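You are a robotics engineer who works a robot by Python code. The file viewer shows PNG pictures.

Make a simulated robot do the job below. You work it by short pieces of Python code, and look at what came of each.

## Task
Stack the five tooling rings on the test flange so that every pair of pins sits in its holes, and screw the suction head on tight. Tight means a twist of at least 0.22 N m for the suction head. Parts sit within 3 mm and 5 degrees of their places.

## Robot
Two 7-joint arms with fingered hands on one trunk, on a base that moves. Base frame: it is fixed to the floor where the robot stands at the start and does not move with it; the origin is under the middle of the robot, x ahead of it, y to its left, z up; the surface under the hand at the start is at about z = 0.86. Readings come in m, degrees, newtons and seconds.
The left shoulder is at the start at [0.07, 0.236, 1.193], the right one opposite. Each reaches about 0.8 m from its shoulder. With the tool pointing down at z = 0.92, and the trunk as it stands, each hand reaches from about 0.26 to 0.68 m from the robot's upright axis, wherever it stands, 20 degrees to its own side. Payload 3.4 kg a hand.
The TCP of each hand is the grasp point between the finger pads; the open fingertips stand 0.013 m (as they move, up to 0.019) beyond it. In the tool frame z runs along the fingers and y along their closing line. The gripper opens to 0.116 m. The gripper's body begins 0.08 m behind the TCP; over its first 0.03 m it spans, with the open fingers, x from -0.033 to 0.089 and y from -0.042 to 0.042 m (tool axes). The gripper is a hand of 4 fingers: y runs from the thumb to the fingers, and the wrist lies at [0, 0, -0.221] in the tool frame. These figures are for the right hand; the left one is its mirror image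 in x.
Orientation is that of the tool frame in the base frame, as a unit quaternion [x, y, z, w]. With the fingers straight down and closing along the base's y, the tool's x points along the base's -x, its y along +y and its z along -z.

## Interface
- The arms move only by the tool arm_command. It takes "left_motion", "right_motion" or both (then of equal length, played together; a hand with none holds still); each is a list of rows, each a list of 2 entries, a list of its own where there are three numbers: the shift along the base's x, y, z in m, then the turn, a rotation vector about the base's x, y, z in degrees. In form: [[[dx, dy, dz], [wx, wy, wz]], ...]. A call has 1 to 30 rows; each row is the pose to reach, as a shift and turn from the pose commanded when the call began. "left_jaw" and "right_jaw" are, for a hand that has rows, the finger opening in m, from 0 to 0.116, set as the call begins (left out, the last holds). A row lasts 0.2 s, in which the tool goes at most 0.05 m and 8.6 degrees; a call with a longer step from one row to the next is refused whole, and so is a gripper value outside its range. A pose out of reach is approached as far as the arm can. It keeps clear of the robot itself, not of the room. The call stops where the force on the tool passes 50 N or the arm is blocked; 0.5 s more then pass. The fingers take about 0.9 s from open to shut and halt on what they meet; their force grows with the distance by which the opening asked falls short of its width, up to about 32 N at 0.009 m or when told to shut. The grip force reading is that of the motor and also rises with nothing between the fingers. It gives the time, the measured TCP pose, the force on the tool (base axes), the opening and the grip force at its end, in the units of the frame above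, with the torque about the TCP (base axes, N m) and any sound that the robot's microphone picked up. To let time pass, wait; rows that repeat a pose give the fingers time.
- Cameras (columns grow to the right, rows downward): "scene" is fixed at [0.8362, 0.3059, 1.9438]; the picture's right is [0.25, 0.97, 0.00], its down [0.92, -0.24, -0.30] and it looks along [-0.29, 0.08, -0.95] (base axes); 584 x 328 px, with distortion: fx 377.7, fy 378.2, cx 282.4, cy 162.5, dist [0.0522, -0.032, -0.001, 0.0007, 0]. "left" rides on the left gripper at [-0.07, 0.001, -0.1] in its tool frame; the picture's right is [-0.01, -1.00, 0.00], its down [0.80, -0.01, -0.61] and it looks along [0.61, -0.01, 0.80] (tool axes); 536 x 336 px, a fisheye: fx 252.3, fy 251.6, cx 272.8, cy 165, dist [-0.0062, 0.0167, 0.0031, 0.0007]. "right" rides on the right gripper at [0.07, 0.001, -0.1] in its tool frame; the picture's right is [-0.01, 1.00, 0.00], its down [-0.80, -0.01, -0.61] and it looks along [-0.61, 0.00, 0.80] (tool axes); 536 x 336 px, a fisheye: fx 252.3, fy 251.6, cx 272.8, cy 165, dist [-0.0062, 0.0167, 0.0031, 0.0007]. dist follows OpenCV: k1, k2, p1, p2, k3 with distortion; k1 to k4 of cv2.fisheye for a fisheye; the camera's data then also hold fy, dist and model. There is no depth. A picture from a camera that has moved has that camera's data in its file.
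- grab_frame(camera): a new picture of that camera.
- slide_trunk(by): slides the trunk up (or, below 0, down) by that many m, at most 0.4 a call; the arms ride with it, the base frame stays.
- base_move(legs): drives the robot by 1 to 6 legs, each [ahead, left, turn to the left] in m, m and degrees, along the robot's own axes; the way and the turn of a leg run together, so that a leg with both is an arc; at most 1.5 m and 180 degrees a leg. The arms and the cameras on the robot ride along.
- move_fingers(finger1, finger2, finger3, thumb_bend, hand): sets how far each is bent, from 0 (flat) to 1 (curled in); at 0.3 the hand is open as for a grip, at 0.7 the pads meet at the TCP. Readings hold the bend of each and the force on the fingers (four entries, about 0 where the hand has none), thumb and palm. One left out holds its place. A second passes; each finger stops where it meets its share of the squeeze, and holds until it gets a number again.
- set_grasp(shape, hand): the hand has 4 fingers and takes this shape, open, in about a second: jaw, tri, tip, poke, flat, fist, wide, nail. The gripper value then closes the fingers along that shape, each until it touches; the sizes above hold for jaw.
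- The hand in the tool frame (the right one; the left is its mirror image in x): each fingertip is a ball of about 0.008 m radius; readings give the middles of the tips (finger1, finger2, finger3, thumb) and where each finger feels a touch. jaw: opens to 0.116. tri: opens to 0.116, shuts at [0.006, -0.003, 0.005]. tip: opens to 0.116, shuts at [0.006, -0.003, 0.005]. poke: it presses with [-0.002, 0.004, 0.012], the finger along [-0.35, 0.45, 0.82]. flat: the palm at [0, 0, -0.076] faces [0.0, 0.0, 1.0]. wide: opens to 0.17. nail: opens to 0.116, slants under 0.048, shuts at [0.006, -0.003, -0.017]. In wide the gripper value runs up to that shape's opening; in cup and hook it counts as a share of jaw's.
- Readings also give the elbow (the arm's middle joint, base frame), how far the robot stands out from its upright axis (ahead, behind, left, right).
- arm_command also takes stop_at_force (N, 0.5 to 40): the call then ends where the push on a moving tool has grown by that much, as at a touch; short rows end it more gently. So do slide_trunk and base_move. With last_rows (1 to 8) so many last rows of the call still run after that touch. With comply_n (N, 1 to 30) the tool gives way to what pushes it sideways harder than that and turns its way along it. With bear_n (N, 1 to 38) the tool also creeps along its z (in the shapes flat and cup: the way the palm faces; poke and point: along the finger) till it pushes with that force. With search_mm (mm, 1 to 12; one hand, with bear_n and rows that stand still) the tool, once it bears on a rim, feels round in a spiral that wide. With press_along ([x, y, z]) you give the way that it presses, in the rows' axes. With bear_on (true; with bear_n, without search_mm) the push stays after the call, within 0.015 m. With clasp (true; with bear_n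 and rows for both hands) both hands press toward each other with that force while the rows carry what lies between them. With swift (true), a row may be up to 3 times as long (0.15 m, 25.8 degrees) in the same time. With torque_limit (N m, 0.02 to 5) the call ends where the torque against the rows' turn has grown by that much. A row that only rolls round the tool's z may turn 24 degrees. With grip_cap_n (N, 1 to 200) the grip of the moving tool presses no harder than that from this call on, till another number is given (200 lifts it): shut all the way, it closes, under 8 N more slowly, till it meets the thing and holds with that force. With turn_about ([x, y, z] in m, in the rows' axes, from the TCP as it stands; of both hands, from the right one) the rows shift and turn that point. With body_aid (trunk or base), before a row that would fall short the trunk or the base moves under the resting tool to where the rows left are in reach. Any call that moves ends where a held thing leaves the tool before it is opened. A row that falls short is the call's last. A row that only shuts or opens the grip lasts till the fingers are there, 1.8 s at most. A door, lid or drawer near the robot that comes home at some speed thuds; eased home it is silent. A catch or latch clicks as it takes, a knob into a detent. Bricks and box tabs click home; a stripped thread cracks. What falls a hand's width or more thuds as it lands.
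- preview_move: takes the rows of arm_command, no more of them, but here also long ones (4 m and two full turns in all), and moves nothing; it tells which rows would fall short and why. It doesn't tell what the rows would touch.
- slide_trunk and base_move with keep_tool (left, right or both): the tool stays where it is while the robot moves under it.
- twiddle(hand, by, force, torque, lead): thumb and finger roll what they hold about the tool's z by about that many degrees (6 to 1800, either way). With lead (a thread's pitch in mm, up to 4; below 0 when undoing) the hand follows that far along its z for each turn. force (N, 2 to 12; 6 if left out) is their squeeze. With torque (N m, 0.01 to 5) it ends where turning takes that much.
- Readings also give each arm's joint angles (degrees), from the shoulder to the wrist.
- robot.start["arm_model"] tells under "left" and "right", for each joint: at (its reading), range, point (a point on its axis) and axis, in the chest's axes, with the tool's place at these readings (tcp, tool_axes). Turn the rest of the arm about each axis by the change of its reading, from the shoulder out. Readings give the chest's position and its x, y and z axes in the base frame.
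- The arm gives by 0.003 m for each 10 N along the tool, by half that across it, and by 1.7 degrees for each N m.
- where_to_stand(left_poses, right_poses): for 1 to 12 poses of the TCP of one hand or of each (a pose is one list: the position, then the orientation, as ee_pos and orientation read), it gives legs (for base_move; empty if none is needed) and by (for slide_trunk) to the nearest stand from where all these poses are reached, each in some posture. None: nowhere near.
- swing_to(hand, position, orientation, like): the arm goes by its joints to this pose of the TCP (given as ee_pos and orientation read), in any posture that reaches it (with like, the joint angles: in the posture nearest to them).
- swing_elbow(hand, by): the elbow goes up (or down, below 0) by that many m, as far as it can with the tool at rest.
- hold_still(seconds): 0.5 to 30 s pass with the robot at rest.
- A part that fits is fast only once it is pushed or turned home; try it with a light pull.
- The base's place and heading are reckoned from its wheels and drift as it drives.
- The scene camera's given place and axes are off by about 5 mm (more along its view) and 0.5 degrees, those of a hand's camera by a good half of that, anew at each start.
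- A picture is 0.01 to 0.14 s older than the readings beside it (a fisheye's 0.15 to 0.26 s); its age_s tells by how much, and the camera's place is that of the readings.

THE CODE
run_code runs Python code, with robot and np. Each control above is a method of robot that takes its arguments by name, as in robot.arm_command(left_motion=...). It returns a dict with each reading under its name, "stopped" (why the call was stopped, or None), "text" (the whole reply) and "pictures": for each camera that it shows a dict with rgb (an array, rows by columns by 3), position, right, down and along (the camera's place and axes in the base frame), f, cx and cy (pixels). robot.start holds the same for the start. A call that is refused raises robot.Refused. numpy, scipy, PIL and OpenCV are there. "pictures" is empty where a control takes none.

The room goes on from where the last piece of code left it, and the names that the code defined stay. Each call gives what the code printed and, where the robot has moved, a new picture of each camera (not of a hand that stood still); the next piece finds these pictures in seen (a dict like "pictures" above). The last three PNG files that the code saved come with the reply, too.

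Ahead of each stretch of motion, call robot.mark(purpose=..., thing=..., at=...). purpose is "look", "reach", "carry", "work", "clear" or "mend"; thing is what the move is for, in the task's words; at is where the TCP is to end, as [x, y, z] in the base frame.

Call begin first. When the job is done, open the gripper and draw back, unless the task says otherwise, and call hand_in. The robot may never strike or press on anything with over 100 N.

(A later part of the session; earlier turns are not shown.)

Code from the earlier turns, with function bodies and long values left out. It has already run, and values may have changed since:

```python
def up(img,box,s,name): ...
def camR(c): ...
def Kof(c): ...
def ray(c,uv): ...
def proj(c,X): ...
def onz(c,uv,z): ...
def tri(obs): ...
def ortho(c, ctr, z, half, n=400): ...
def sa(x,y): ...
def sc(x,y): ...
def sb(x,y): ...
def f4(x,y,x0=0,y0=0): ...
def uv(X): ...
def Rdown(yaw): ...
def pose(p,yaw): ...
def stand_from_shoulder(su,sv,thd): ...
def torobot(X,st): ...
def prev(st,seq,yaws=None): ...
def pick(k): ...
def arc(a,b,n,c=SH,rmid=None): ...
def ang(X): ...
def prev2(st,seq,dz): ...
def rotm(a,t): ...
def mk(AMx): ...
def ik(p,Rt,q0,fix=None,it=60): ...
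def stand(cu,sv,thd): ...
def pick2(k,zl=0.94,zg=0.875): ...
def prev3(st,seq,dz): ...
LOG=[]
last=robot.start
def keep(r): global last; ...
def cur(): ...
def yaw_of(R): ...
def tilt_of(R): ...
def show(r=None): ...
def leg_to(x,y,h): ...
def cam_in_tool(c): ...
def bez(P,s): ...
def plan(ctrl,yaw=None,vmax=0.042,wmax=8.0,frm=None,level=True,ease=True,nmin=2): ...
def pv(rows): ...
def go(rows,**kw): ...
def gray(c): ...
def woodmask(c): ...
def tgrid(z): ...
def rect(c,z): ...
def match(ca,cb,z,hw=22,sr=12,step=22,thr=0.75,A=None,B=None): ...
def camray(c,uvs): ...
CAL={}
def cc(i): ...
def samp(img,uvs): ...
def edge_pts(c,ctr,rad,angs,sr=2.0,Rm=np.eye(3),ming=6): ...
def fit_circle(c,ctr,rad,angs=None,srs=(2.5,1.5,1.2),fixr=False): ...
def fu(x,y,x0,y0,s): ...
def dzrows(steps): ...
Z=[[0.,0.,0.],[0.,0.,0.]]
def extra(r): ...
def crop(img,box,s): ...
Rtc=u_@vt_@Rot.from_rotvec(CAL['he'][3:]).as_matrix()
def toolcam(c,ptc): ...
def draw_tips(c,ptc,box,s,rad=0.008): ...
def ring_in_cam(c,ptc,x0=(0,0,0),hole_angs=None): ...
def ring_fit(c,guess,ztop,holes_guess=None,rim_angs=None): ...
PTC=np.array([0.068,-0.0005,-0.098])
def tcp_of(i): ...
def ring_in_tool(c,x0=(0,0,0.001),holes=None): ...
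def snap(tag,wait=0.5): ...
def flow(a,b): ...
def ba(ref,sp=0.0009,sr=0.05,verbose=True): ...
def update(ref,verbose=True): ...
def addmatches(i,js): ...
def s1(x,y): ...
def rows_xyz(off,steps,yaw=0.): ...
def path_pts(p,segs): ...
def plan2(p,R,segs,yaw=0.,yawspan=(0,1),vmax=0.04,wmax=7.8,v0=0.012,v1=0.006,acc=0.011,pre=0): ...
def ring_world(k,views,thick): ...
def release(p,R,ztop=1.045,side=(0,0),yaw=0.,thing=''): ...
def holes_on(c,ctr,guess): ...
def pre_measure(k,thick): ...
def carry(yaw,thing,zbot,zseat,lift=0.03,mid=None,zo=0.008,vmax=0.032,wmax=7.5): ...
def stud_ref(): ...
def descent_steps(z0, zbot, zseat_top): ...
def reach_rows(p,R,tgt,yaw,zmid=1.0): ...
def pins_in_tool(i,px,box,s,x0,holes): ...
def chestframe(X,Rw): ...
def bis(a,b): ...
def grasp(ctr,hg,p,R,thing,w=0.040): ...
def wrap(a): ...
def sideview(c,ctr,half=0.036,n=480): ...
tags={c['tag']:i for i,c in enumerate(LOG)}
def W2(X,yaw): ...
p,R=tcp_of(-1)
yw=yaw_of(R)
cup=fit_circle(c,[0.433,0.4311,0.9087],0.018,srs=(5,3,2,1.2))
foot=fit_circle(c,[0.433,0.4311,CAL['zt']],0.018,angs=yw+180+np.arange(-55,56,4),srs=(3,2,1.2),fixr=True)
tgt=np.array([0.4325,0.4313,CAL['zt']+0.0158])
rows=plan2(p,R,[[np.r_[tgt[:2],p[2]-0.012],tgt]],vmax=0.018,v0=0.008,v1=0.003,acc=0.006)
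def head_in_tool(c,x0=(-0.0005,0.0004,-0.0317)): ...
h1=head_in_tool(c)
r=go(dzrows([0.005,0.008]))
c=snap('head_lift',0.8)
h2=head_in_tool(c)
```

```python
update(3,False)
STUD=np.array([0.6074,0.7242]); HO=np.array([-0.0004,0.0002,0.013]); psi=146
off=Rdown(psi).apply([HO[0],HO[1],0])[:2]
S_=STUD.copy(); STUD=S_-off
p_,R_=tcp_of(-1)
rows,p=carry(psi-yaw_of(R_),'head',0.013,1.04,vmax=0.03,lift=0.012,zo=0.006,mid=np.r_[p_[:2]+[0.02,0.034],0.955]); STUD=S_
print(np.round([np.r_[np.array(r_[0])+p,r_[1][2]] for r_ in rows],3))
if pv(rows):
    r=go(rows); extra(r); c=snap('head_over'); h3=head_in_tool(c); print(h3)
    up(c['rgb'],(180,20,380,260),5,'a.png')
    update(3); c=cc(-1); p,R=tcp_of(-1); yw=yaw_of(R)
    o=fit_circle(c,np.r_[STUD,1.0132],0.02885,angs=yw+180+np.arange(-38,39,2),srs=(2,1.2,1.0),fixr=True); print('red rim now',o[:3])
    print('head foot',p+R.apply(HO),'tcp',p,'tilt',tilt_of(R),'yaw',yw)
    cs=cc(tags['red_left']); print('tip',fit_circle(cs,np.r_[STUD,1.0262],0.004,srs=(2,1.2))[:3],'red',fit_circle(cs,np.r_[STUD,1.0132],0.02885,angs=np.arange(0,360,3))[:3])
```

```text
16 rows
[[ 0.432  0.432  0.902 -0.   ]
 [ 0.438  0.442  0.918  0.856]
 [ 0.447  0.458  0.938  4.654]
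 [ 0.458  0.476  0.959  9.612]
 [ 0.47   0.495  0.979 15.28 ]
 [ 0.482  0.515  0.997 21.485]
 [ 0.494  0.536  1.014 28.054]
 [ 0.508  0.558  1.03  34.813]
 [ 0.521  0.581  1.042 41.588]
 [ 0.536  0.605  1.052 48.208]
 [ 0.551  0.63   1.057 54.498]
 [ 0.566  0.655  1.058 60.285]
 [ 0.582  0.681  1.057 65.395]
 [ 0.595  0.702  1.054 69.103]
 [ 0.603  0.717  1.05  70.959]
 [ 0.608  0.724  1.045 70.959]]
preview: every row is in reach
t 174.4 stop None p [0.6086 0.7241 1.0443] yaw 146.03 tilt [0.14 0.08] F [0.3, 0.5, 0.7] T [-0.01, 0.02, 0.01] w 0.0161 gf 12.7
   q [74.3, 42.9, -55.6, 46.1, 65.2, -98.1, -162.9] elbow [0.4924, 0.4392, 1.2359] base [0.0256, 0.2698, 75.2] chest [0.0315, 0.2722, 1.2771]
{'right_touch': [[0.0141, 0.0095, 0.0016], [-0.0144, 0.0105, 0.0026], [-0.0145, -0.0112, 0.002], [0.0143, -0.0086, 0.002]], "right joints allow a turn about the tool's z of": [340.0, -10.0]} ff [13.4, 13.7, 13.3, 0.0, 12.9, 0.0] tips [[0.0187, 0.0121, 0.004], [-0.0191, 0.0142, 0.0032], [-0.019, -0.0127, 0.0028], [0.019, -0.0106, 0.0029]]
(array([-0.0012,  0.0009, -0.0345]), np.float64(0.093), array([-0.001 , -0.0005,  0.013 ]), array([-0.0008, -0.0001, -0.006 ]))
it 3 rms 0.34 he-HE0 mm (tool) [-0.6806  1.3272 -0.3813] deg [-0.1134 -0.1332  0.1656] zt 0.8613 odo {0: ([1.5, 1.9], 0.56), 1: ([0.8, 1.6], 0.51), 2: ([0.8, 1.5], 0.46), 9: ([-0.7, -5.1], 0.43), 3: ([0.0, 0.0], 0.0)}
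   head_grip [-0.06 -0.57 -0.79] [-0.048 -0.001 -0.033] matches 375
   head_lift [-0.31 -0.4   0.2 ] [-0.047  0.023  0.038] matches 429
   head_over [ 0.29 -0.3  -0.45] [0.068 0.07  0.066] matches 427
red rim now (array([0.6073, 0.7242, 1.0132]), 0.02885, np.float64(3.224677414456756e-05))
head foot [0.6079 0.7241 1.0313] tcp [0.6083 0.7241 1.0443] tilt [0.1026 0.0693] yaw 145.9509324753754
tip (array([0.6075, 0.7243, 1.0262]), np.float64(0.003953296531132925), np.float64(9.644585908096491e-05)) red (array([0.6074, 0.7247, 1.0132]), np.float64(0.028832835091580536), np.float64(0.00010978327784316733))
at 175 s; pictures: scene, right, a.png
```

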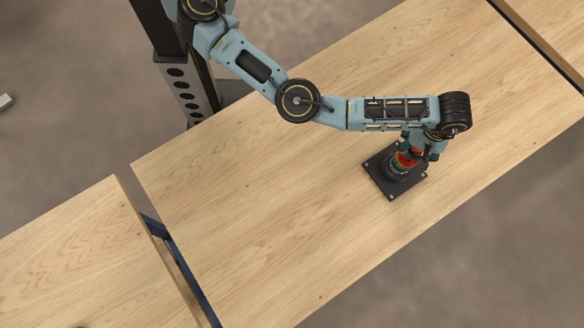

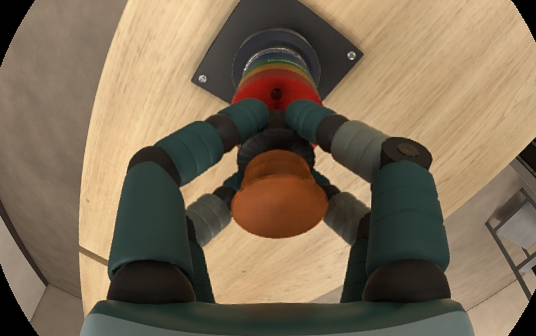

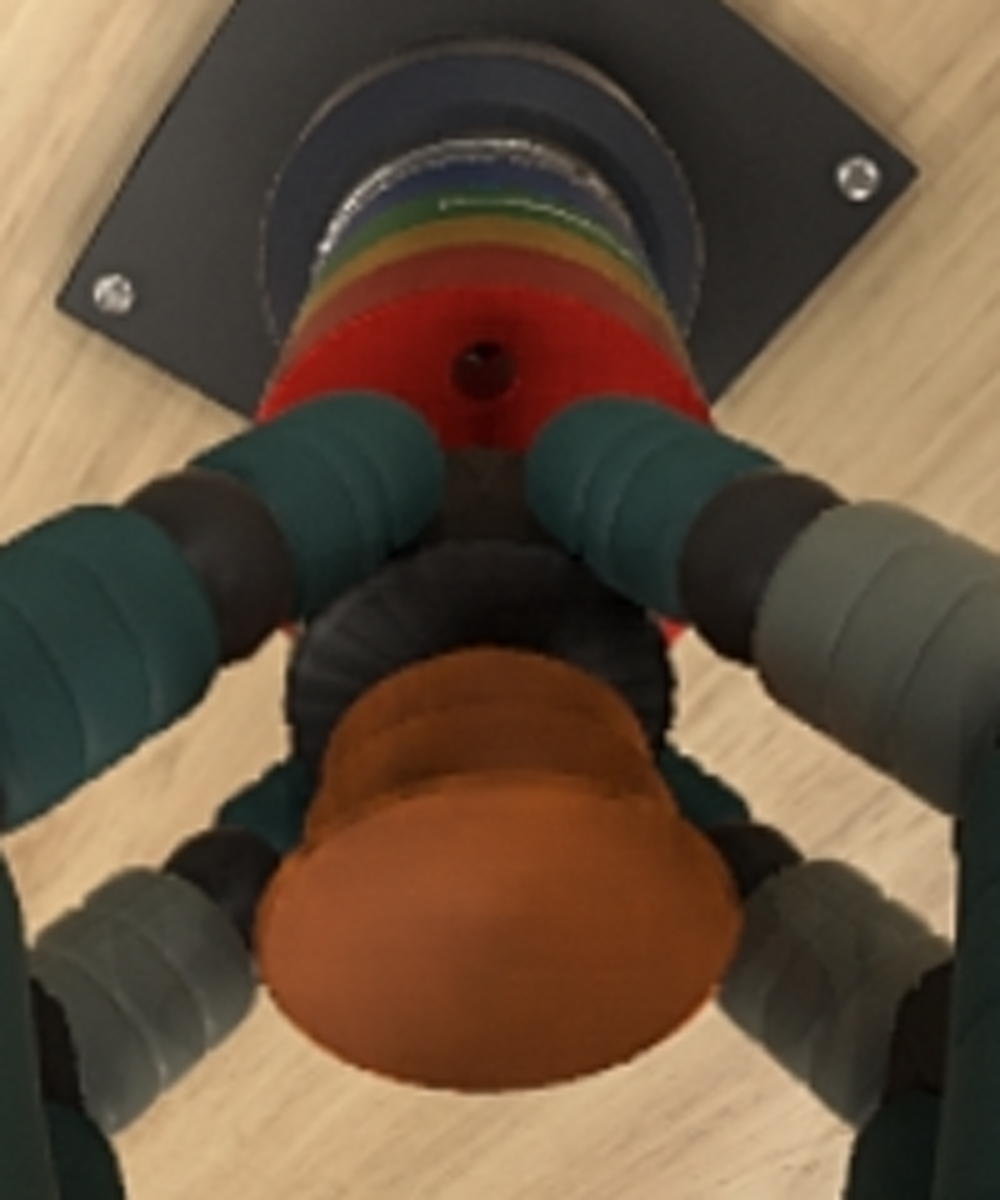

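```python
r=go(rows_xyz((-0.0003,-0.0007),[-0.0015,-0.0015]+[-0.001]*12),stop_at_force=3); extra(r)
c=snap('head_touch'); extra(last); h4=head_in_tool(c); print(h4)
update(3); p,R=tcp_of(-1); print('tcp',p,'foot',p+R.apply(h4[2]),'body',p+R.apply(h4[3]),tilt_of(R))
up(c['rgb'],(180,20,380,260),5,'a.png')
```

```text
t 177.1 stop stopped in row 9 (right hand): the force on the tool changed by as much as was asked; the commanded pose now lies on the row's line, as far along as the tool got p [0.6077 0.7231 1.0381] yaw 145.92 tilt [0.25 0.04] F [-0.7, -0.1, 0.8] T [-0.01, 0.03, -0.04] w 0.0162 gf 11.7
   q [73.4, 43.2, -55.5, 46.7, 65.2, -97.4, -162.6] elbow [0.4956, 0.4362, 1.2313] base [0.0256, 0.2698, 75.2] chest [0.0313, 0.2721, 1.2771]
{'right_touch': [[0.014, 0.0083, 0.0018], [-0.0136, 0.0102, 0.0026], [-0.015, -0.0112, 0.0012], [0.0148, -0.0092, 0.0014]], "right joints allow a turn about the tool's z of": [340.0, -10.0], 'stopped in row 9 (right hand)': "the force on the tool changed by as much as was asked; the commanded pose now lies on the row's line, as far along as the tool got"} ff [13.5, 13.9, 13.9, 0.0, 12.6, 0.0] tips [[0.0187, 0.0121, 0.004], [-0.0194, 0.0132, 0.0024], [-0.019, -0.0127, 0.0028], [0.019, -0.0106, 0.0029]]
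{'right_mean force': [-0.76, 0.06, 0.51], 'right_touch': [[0.0144, 0.0101, 0.0018], [-0.0137, 0.0117, 0.0031], [-0.0146, -0.0106, 0.0025], [0.0153, -0.0094, 0.003]]} ff [9.9, 11.1, 10.0, 0.0, 9.8, 0.0] tips [[0.0187, 0.0121, 0.004], [-0.0193, 0.0142, 0.0027], [-0.0189, -0.014, 0.0031], [0.019, -0.0106, 0.0029]]
(array([-0.0002,  0.    , -0.0353]), np.float64(0.101), array([-0.0005, -0.0004,  0.0122]), array([-0.0003, -0.0002, -0.0068]))
it 5 rms 0.34 he-HE0 mm (tool) [-0.685   1.3683 -0.3906] deg [-0.1157 -0.1348  0.1665] zt 0.8613 odo {0: ([1.5, 1.9], 0.56), 1: ([0.8, 1.5], 0.51), 2: ([0.8, 1.5], 0.46), 9: ([-0.7, -5.1], 0.43), 3: ([0.0, 0.0], 0.0)}
   head_lift [-0.26 -0.4   0.21] [-0.048  0.024  0.038] matches 429
   head_over [ 0.37 -0.25 -0.47] [0.065 0.073 0.065] matches 609
   head_touch [-0.83 -0.73 -0.81] [0.07  0.043 0.018] matches 507
tcp [0.6081 0.7232 1.0384] foot [0.6079 0.7238 1.0263] body [0.608  0.7235 1.0453] [0.0978 0.0915]
at 178 s; pictures: scene, right, a.png
```

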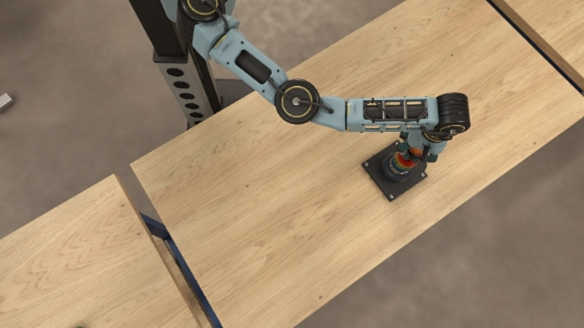

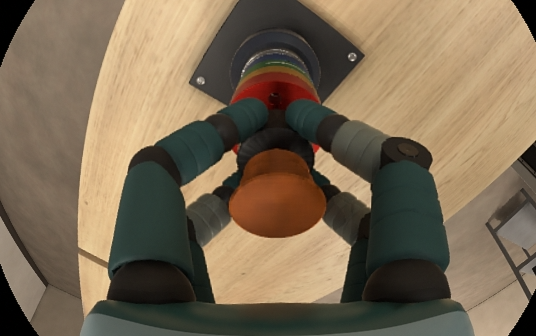

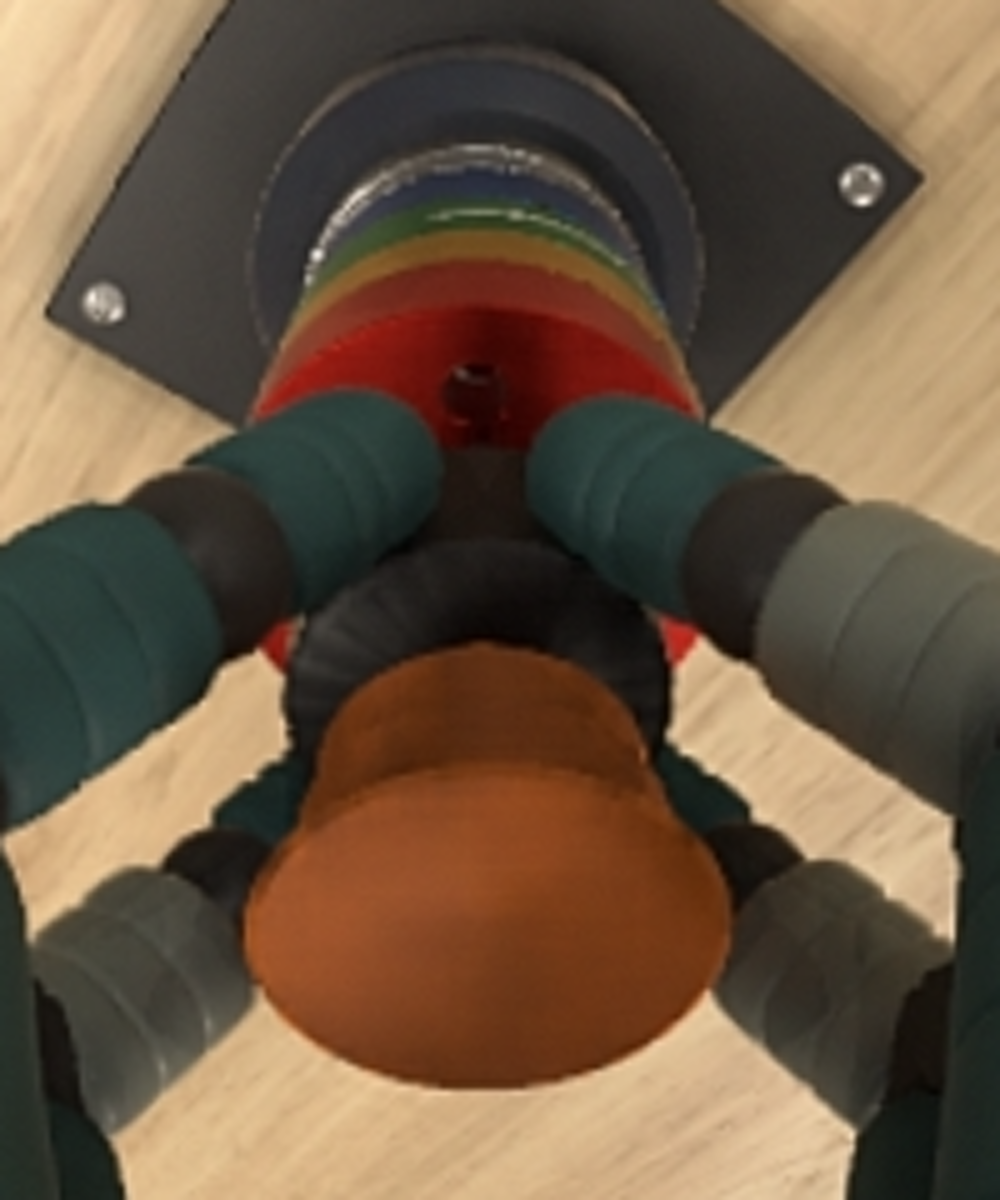

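```python
G_=np.mean([cam_in_tool(c)[0] for c in LOG],0); print('given mean',G_,'true cam in tool',G_+Rtc@CAL['he'][:3])
AX=PTC-(G_+Rtc@CAL['he'][:3]); AX[2]=0; print('true TCP in my frame',AX)
d=STUD-(p+R.apply(AX))[:2]; print('to axis',d)
def turn_rows(total,step=22.,off=(0,0),dz=0.,first=0.5):
    n=int(np.ceil((abs(total)-step*first*2)/step))+2; w=np.ones(n); w[0]=w[-1]=first
    a=np.cumsum(w)/w.sum()*total
    return [[[float(off[0]),float(off[1]),float(dz)],[0.,0.,float(x)]] for x in a]
robot.mark(purpose='work',thing='suction head',at=[0.6074,0.7242,1.027])
d=np.clip(d,-0.001,0.001)*0.8
rows=[[[float(d[0]),float(d[1]),0.],[0.,0.,0.]]]+turn_rows(-325,step=18,off=d)
r=go(rows,bear_n=3,torque_limit=0.25); extra(r)
c=snap('screw1'); extra(last); h5=head_in_tool(c); print(h5)
update(3); p,R=tcp_of(-1); print('tcp',p,'cup',p+R.apply(h5[0]),'foot',p+R.apply(h5[2]),tilt_of(R))
up(c['rgb'],(180,20,380,260),5,'a.png')
```

```text
given mean [ 0.0697  0.001  -0.1009] true cam in tool [ 0.0678  0.0002 -0.0984]
true TCP in my frame [ 0.0002 -0.0007  0.    ]
to axis [-0.0013  0.0005]
t 182.4 stop None p [0.6082 0.7237 1.0298] yaw -178.74 tilt [-0.    0.23] F [-0.9, -0.9, 0.6] T [-0.04, 0.06, 0.0] w 0.0154 gf 11.6
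   q [61.7, 30.2, -13.9, 46.1, 27.7, -106.6, 152.2] elbow [0.4633, 0.4585, 1.1893] base [0.0256, 0.2697, 75.2] chest [0.0311, 0.2722, 1.2793]
{'right_touch': [[0.015, 0.0097, 0.0022], [-0.0138, 0.0103, 0.0025], [-0.015, -0.0109, 0.0014], [0.0149, -0.009, 0.0016]], "right joints allow a turn about the tool's z of": [20.0, -330.0]} ff [14.4, 14.2, 13.8, 0.0, 11.6, 0.0] tips [[0.0187, 0.0121, 0.004], [-0.019, 0.0124, 0.003], [-0.0197, -0.0134, 0.0031], [0.0208, -0.0105, 0.0028]]
{'right_mean force': [-0.95, -0.97, 1.94], 'right_touch': [[0.0136, 0.009, 0.0023], [-0.014, 0.0116, 0.003], [-0.014, -0.0109, 0.0022], [0.0147, -0.009, 0.0023]]} ff [12.1, 11.9, 11.2, 0.0, 9.3, 0.0] tips [[0.0187, 0.0121, 0.004], [-0.019, 0.0124, 0.003], [-0.0197, -0.0134, 0.0031], [0.0208, -0.0105, 0.0028]]
(array([-0.0002, -0.0006, -0.0355]), np.float64(0.061), array([ 0.0001, -0.0032,  0.012 ]), array([-0.    , -0.0005, -0.007 ]))
it 5 rms 0.33 he-HE0 mm (tool) [-0.6913  1.3796 -0.4246] deg [-0.1164 -0.1346  0.1683] zt 0.8614 odo {0: ([1.5, 1.8], 0.57), 1: ([0.8, 1.5], 0.51), 2: ([0.9, 1.5], 0.46), 9: ([-0.7, -5.2], 0.43), 3: ([0.0, 0.0], 0.0)}
   head_over [ 0.4  -0.24 -0.48] [0.067 0.074 0.066] matches 609
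   head_touch [-0.79 -0.72 -0.83] [0.07  0.045 0.02 ] matches 537
   screw1 [-0.19 -0.27  0.03] [-0.041  0.047 -0.017] matches 882
tcp [0.6075 0.7231 1.0309] cup [0.6074 0.7236 1.0665] foot [0.6075 0.7263 1.019 ] [-0.1253  0.1401]
at 183 s; pictures: scene, right, a.png
```

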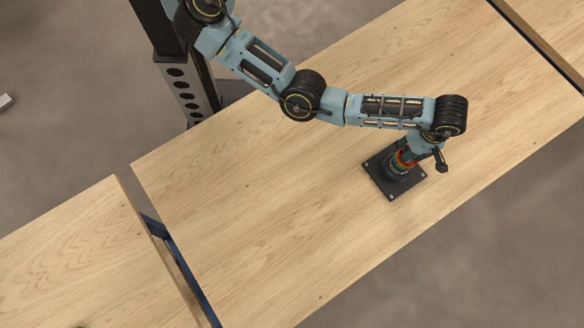

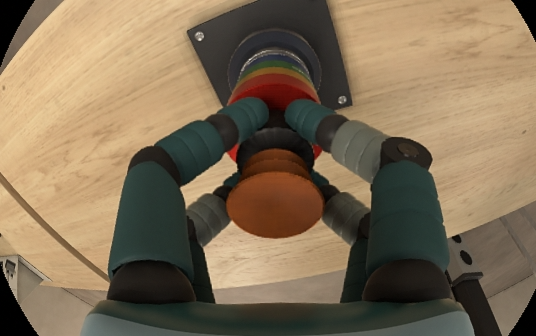

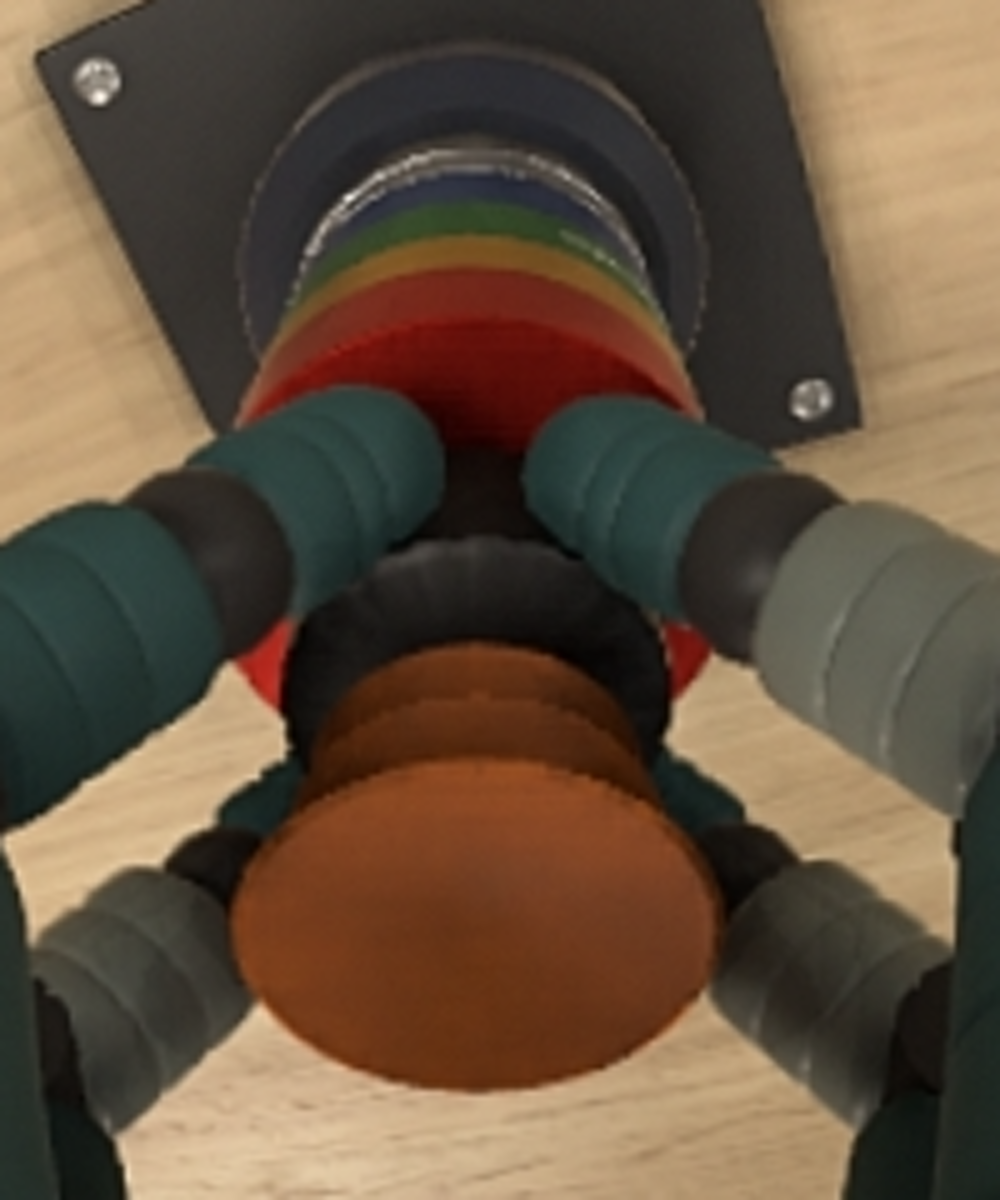

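```python
def back(dz=0.,off=(0,0),to=146.):
    y=yaw_of(cur()[1]); tot=(to-y)%360
    rows=[[[0.,0.,0.],[0.,0.,0.]]]+turn_rows(tot,step=23.5,first=0.6)
    rows[1][0]=[float(off[0]),float(off[1]),float(dz)]
    for r_ in rows[1:]: r_[0]=rows[1][0]
    try: return go(rows,right_jaw=0.034)
    except robot.Refused as e:
        print('refused',e)
        rows=[[[float(off[0]),float(off[1]),float(dz)],[0.,0.,0.]]]+rows[1:]
        return go(rows,right_jaw=0.034)
def stroke(total=-325,lim=0.25,step=22,bear=2.5):
    rows=[[[0.,0.,0.],[0.,0.,0.]]]+turn_rows(total,step=step)
    return go(rows,right_jaw=0.011,bear_n=bear,torque_limit=lim)
def head_state(tag):
    c=snap(tag); h=head_in_tool(c,HL[0]); HL[0]=h[0]; update(3,False); p,R=tcp_of(-1)
    cup=p+R.apply(h[0]); print(tag,'tcp',p,'cup tool',h[0],h[1],'cup',cup,'gap mm',round((cup[2]-0.0475-1.0133)*1e3,1),'meanF',last.get('right_mean force'),'T',last['right_wrist_torque'],'ff',last['right_finger forces'])
    return c
HL=[h5[0]]
r=back(dz=0.0008); extra(r)
if r['stopped'] is None:
    c=dict(robot.grab_frame(camera='right')['pictures']['right']); up(c['rgb'],(160,20,400,260),4,'b.png')
    r=stroke(); extra(r)
    c=head_state('screw2'); up(c['rgb'],(180,20,380,260),5,'a.png')
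```

```text
t 187.4 stop None p [0.6085 0.7241 1.0293] yaw 145.92 tilt [0.03 0.11] F [-0.3, -0.3, 0.6] T [-0.01, -0.01, 0.02] w 0.0337 gf 0.0
   q [70.3, 41.6, -49.6, 46.1, 60.6, -98.0, -163.7] elbow [0.4928, 0.4423, 1.2252] base [0.0256, 0.2698, 75.2] chest [0.0324, 0.272, 1.2802]
{"right joints allow a turn about the tool's z of": [350.0, -10.0]} ff [0.0, 0.1, 0.1, 0.0, 0.0, 0.1] tips [[0.0197, 0.0253, 0.0047], [-0.019, 0.0258, 0.0043], [-0.0195, -0.0246, 0.0051], [0.0188, -0.025, 0.0045]]
t 193.1 stop None p [0.607  0.7223 1.0266] yaw -179.43 tilt [-0.12  0.11] F [0.3, -1.1, 1.9] T [0.05, 0.0, 0.06] w 0.0155 gf 12.2
   q [60.7, 26.6, -5.8, 45.7, 18.9, -107.3, 149.5] elbow [0.4498, 0.4671, 1.1849] base [0.0256, 0.2698, 75.2] chest [0.0316, 0.2712, 1.2785]
{'right_touch': [[0.0145, 0.011, 0.0033], [-0.0137, 0.01, 0.0036], [-0.0139, -0.0113, 0.0038], [0.0149, -0.01, 0.003]], "right joints allow a turn about the tool's z of": [30.0, -330.0]} ff [13.0, 11.9, 12.9, 0.1, 10.1, 0.1] tips [[0.0188, 0.0131, 0.0029], [-0.0192, 0.0129, 0.0039], [-0.0195, -0.0133, 0.0041], [0.0186, -0.0124, 0.0032]]
screw2 tcp [0.6072 0.7233 1.0271] cup tool [ 0.     -0.0003 -0.0379] 0.056 cup [0.6073 0.7236 1.065 ] gap mm 4.2 meanF [-0.6, -0.9, 2.04] T [0.04, -0.01, 0.03] ff [12.9, 12.0, 12.6, 0.0, 10.1, 0.1]
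at 194 s; pictures: scene, right, b.png, a.png
```

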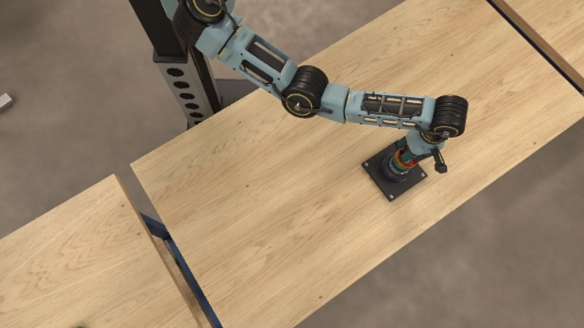

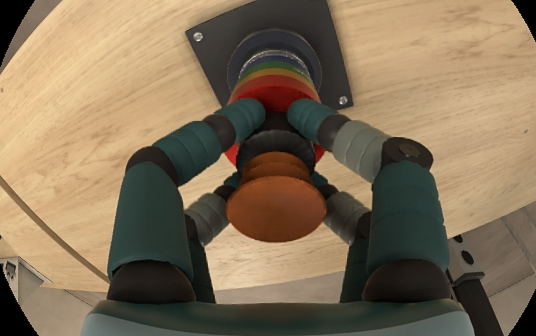

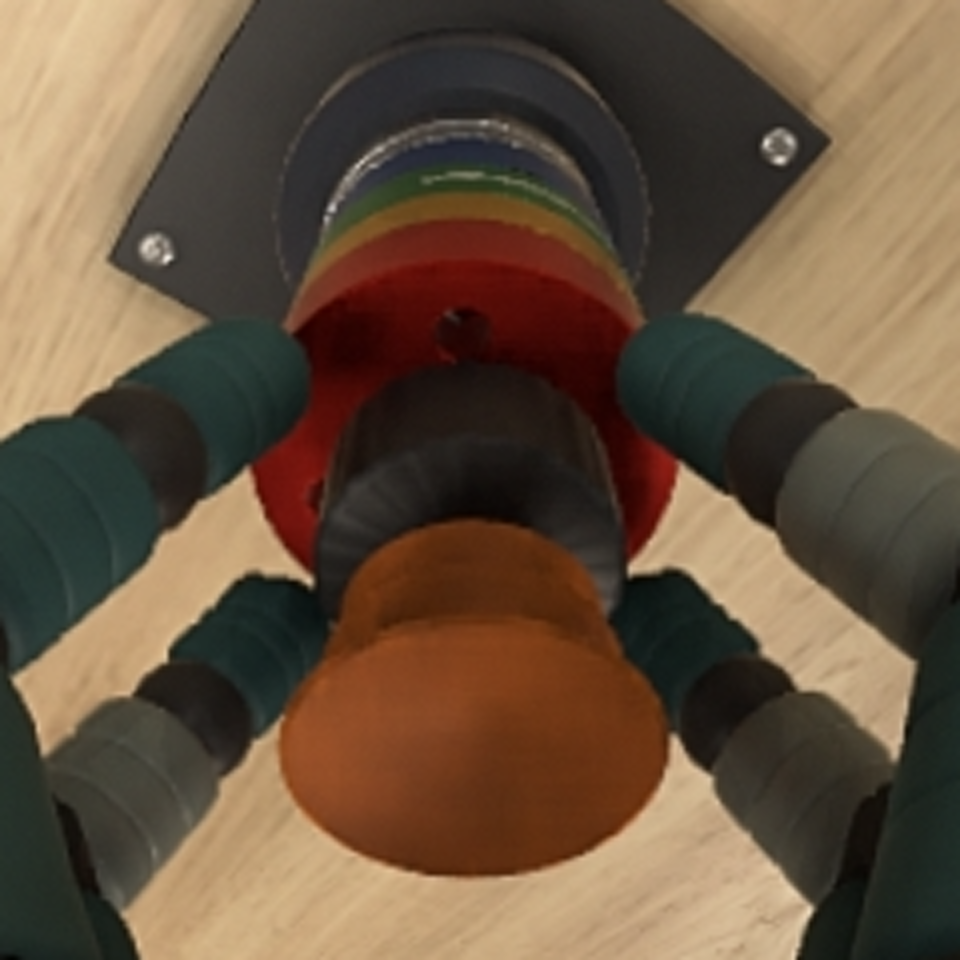

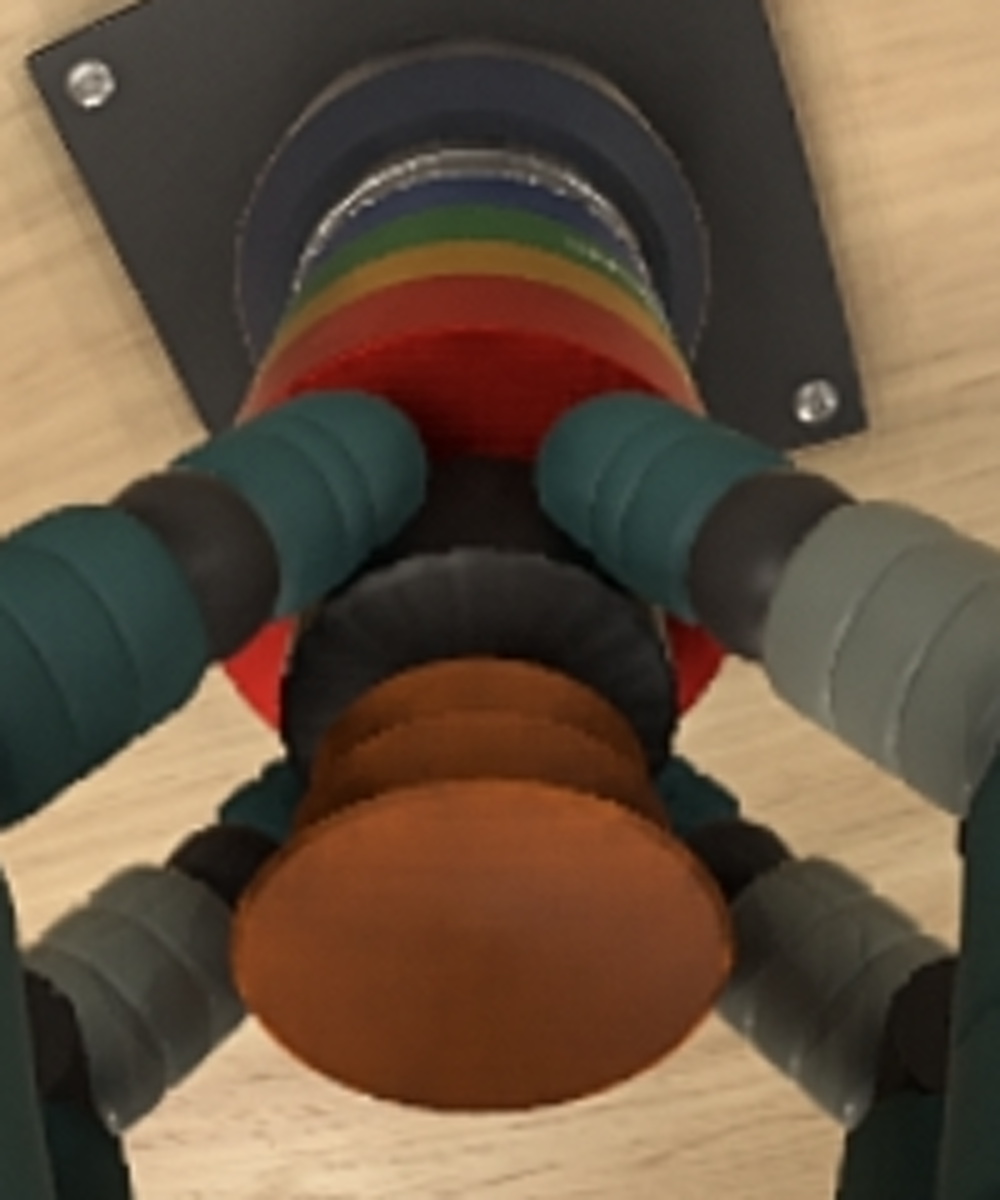

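```python
def back(dz=0.,off=(0,0),to=146.):
    y=yaw_of(cur()[1]); tot=(to-y)%360
    o1=[float(off[0]),float(off[1]),float(dz)]
    rows=[[[0.,0.,0.0012],[0.,0.,0.]],[o1,[0.,0.,0.]]]+[[o1,r_[1]] for r_ in turn_rows(tot,step=23.5,first=0.6)]
    return go(rows,right_jaw=0.034)
for k,zs in ((3,1.0320),(4,1.0315)):
    p,R=tcp_of(-1)
    r=back(dz=zs-p[2]+0.0008,off=(0.0,0.0)); extra(r)
    if r['stopped'] is not None: break
    r=stroke(); extra(r)
    c=head_state('screw%d'%k); up(c['rgb'],(180,20,380,260),5,'a%d.png'%k)
    if r['stopped'] is not None: break
```

```text
t 197.7 stop None p [0.6087 0.7228 1.0323] yaw 145.81 tilt [ 0.08 -0.14] F [-1.5, 0.1, -0.1] T [-0.01, 0.01, 0.01] w 0.0346 gf 0.1
   q [68.7, 40.0, -43.8, 45.5, 55.5, -99.8, -164.9] elbow [0.4881, 0.4433, 1.2178] base [0.0256, 0.2698, 75.2] chest [0.032, 0.2723, 1.2798]
{"right joints allow a turn about the tool's z of": [350.0, -10.0]} ff [0.1, 0.0, 0.1, 0.0, 0.0, 0.0] tips [[0.0185, 0.0253, 0.005], [-0.0188, 0.0253, 0.0038], [-0.0191, -0.0256, 0.0051], [0.0192, -0.0255, 0.0051]]
t 203.1 stop None p [0.6091 0.7235 1.0292] yaw -179.08 tilt [-0.    0.11] F [0.4, 2.1, 1.7] T [0.04, 0.05, 0.04] w 0.0166 gf 11.9
   q [60.6, 23.4, 1.8, 45.9, 10.3, -108.2, 146.1] elbow [0.4421, 0.4713, 1.1822] base [0.0256, 0.2698, 75.2] chest [0.0315, 0.2727, 1.2798]
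{'right_touch': [[0.0138, 0.0097, 0.0017], [-0.0148, 0.0107, 0.0015], [-0.0152, -0.0108, 0.0038], [0.014, -0.009, 0.0019]], "right joints allow a turn about the tool's z of": [30.0, -330.0]} ff [12.5, 9.4, 14.7, 0.1, 6.1, 0.0] tips [[0.0183, 0.0119, 0.0026], [-0.0191, 0.0137, 0.0028], [-0.0191, -0.0153, 0.0038], [0.0189, -0.0118, 0.0033]]
screw3 tcp [0.6081 0.7234 1.0291] cup tool [-0.0016 -0.0004 -0.037 ] 0.223 cup [0.6066 0.7238 1.0661] gap mm 5.3 meanF [0.44, 2.13, 2.28] T [-0.02, 0.05, 0.01] ff [12.6, 9.5, 14.3, 0.0, 6.2, 0.1]
t 207.6 stop None p [0.6088 0.7231 1.0319] yaw 145.81 tilt [ 0.08 -0.14] F [0.3, 0.6, 0.1] T [0.0, 0.01, 0.0] w 0.0356 gf 0.1
   q [67.0, 38.3, -38.0, 45.2, 50.5, -101.2, -166.2] elbow [0.4841, 0.4466, 1.2137] base [0.0256, 0.2698, 75.2] chest [0.0319, 0.2724, 1.2798]
{"right joints allow a turn about the tool's z of": [360.0, -10.0]} ff [0.0, 0.1, 0.0, 0.0, 0.1, 0.1] tips [[0.019, 0.0251, 0.0052], [-0.019, 0.025, 0.0048], [-0.0194, -0.0268, 0.0041], [0.0175, -0.0247, 0.0043]]
t 213.0 stop None p [0.6075 0.7228 1.0263] yaw -179.08 tilt [0.11 0.23] F [-1.1, -1.0, 2.6] T [-0.04, -0.03, 0.03] w 0.0193 gf 9.4
   q [60.6, 20.1, 9.2, 46.2, 1.8, -108.4, 143.1] elbow [0.4331, 0.4786, 1.1787] base [0.0256, 0.2697, 75.2] chest [0.0309, 0.2722, 1.2806]
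{'right_touch': [[0.0152, 0.0079, 0.0035], [-0.0143, 0.0095, 0.0029], [-0.0152, -0.01, 0.0022], [0.0151, -0.01, 0.0015]], "right joints allow a turn about the tool's z of": [30.0, -330.0]} ff [9.8, 8.2, 11.3, 0.1, 6.4, 0.0] tips [[0.0187, 0.0119, 0.0029], [-0.0191, 0.0139, 0.0029], [-0.0189, -0.015, 0.0025], [0.0185, -0.0143, 0.003]]
screw4 tcp [0.6081 0.7229 1.0279] cup tool [-0.0007 -0.0006 -0.0372] 0.168 cup [0.6074 0.7234 1.065 ] gap mm 4.2 meanF [-1.52, -0.95, 1.26] T [-0.02, -0.03, 0.02] ff [7.4, 6.8, 9.3, 0.0, 4.6, 0.1]
at 214 s; pictures: scene, right, a3.png, a4.png
```

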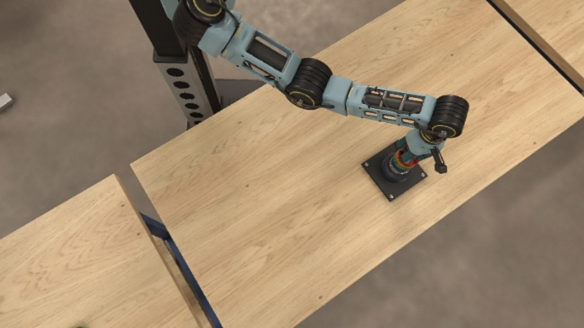

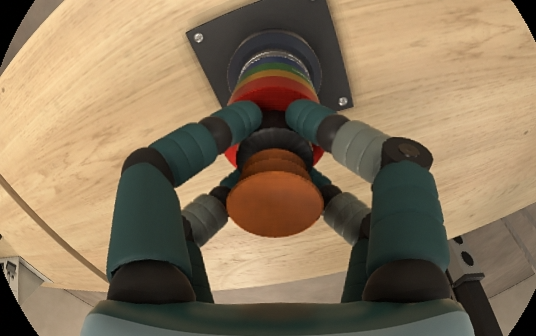

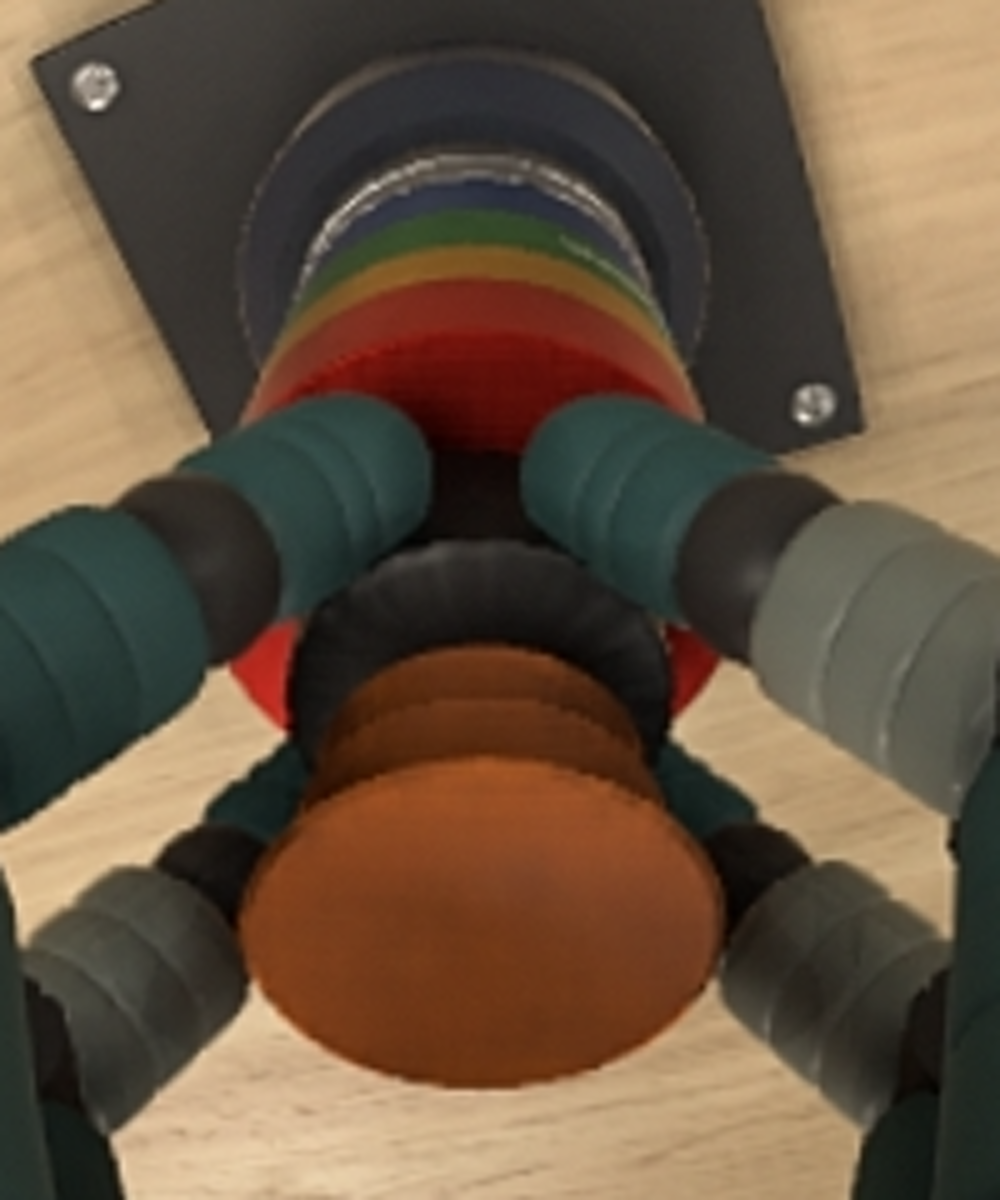

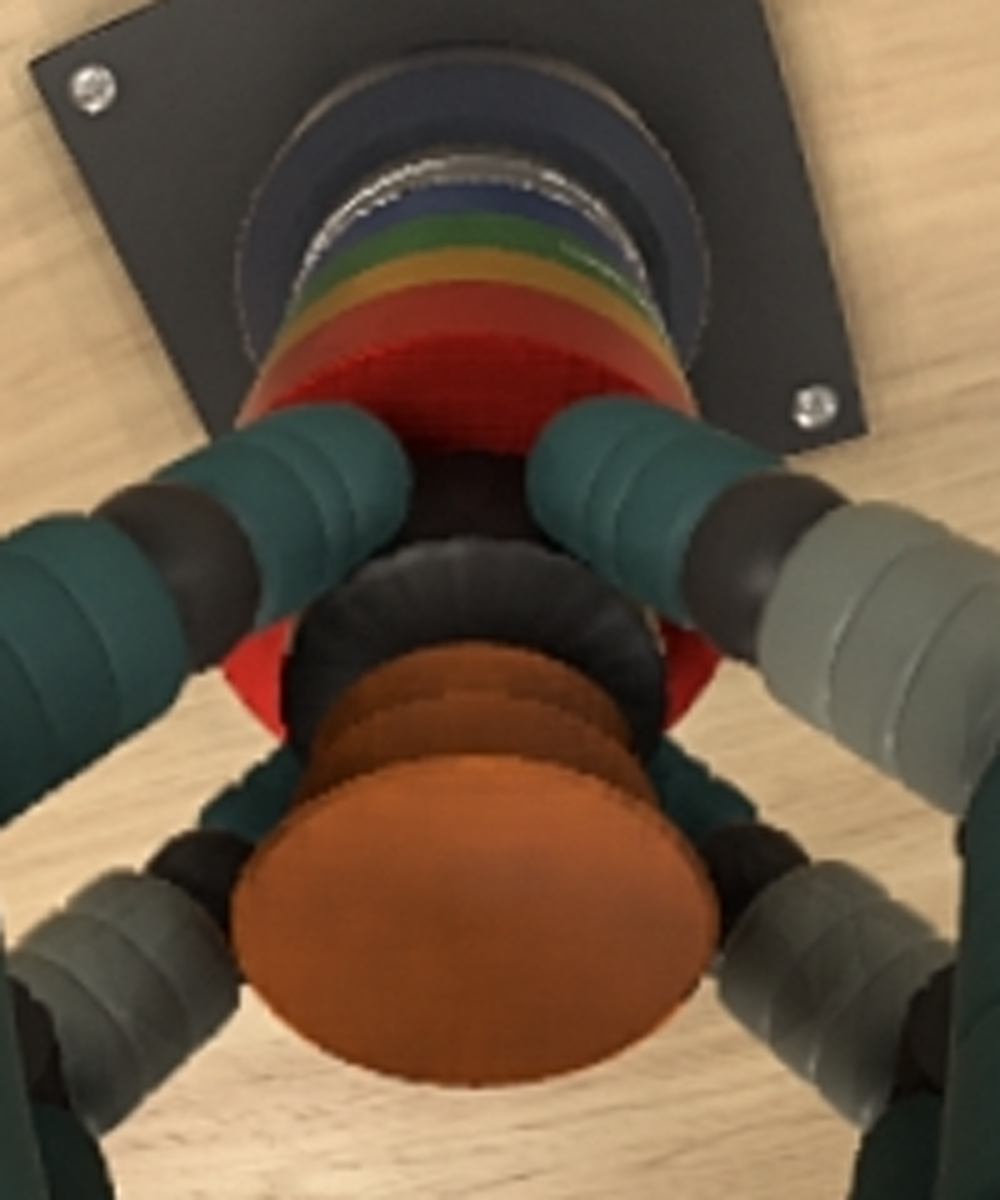

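```python
def cup_z(i,ax=np.array([0.6074,0.7238])):
    c=cc(i); yw=yaw_of(tcp_of(i)[1]); best=None
    angs=yw+np.arange(-125,126,3)
    for z in np.arange(1.058,1.0755,0.0005):
        e=edge_pts(c,np.r_[ax,z],0.018,angs,1.0,ming=25)
        if len(e)<10: continue
        X=onz(c,e,z)[:,:2]; sc_=np.sum(np.exp(-((np.linalg.norm(X-ax,axis=1)-0.018)/0.0002)**2))
        if best is None or sc_>best[0]: best=(sc_,z)
    ctr=np.r_[ax,best[1]]
    for it in range(3):
        o=fit_circle(c,ctr,0.018,angs=angs,srs=(1.5,1.0)); ctr=c['position']+(o[0]-c['position'])*0.01797/o[1]
    # height where the sight line to the centre passes the axis
    d=ctr-c['position']; s=((ax-c['position'][:2])@d[:2])/(d[:2]@d[:2])
    return ctr,round(o[2]*1e3,3),round(float(c['position'][2]+s*d[2]),4)
tags={c['tag']:i for i,c in enumerate(LOG)}
for k in ['head_touch','screw1','screw2','screw3','screw4']: print(k,cup_z(tags[k]))
```

```text
head_touch (array([0.6081, 0.7231, 1.074 ]), np.float64(0.102), 1.0731)
screw1 (array([0.6074, 0.7236, 1.0666]), np.float64(0.062), 1.0666)
screw2 (array([0.6074, 0.7236, 1.0652]), np.float64(0.057), 1.0652)
screw3 (array([0.6074, 0.7236, 1.0639]), np.float64(0.075), 1.0639)
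screw4 (array([0.6075, 0.7236, 1.0626]), np.float64(0.074), 1.0625)
at 214 s; pictures: none, as the robot has not moved
```

```python
def stroke2(steps,lim,bear=2.0,**kw):
    rows=[[[0.,0.,0.],[0.,0.,0.]]]+[[[0.,0.,0.],[0.,0.,float(a)]] for a in -np.cumsum(steps)]
    return go(rows,right_jaw=0.011,bear_n=bear,torque_limit=lim,**kw)
def head_state(tag):
    c=snap(tag); update(3,False); p,R=tcp_of(-1); cz=cup_z(len(LOG)-1)
    print(tag,'tcp',p,'yaw',round(yaw_of(R),1),'cup',cz,'gap mm',round((cz[0][2]-0.0474-1.0133)*1e3,2),'meanF',last.get('right_mean force'),'T',last['right_wrist_torque'],'ff',last['right_finger forces'])
    return c
p,R=tcp_of(-1)
r=back(dz=1.0308-p[2]+0.0008,off=(-0.0005,0.0003),to=141); extra(r)
assert r['stopped'] is None
r=stroke2([11]+[22]*10+[18,14]+[10]*5+[6],0.15); extra(r)
c=head_state('screw5'); up(c['rgb'],(180,20,380,260),5,'a.png')
```

```text
t 217.5 stop None p [0.6082 0.7229 1.0294] yaw 141.10 tilt [0.18 0.18] F [0.0, 0.7, -0.7] T [0.01, 0.0, 0.01] w 0.0353 gf 0.0
   q [65.0, 37.4, -33.3, 46.5, 46.7, -102.2, -161.8] elbow [0.4785, 0.4444, 1.2059] base [0.0256, 0.2698, 75.2] chest [0.0317, 0.2719, 1.2793]
{"right joints allow a turn about the tool's z of": [350.0, -10.0]} ff [0.0, 0.0, 0.0, 0.0, 0.0, 0.1] tips [[0.0196, 0.0249, 0.0045], [-0.0198, 0.0253, 0.0049], [-0.019, -0.0248, 0.005], [0.0191, -0.0252, 0.0042]]
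t 223.5 stop stopped in row 20 (right hand): the torque grew by the amount asked; the commanded pose is now the measured one p [0.6067 0.7235 1.0255] yaw -166.90 tilt [-0.23 -0.03] F [-1.2, -2.0, 0.7] T [-0.01, -0.03, -0.14] w 0.0137 gf 9.7
   q [61.1, 18.8, 11.5, 45.4, -1.2, -108.2, 129.8] elbow [0.4263, 0.4825, 1.1797] base [0.0256, 0.2698, 75.2] chest [0.03, 0.2711, 1.2797]
{'right_touch': [[0.0145, 0.009, 0.0048], [-0.0141, 0.0085, 0.0083], [-0.0153, -0.0092, 0.0023], [0.0161, -0.0085, 0.0035]], "right joints allow a turn about the tool's z of": [50.0, -320.0], 'stopped in row 20 (right hand)': 'the torque grew by the amount asked; the commanded pose is now the measured one'} ff [8.0, 12.7, 5.3, 0.1, 8.3, 0.0] tips [[0.0196, 0.0109, 0.0017], [-0.0189, 0.0094, 0.0028], [-0.0194, -0.0101, 0.0028], [0.0205, -0.01, 0.0019]]
screw5 tcp [0.6069 0.7228 1.0264] yaw -166.9 cup (array([0.6074, 0.7236, 1.0614]), np.float64(0.061), 1.0614) gap mm 0.66 meanF [-1.36, -2.62, 0.89] T [-0.06, 0.04, -0.15] ff [7.9, 12.6, 5.4, 0.1, 8.4, 0.0]
at 224 s; pictures: scene, right, a.png
```

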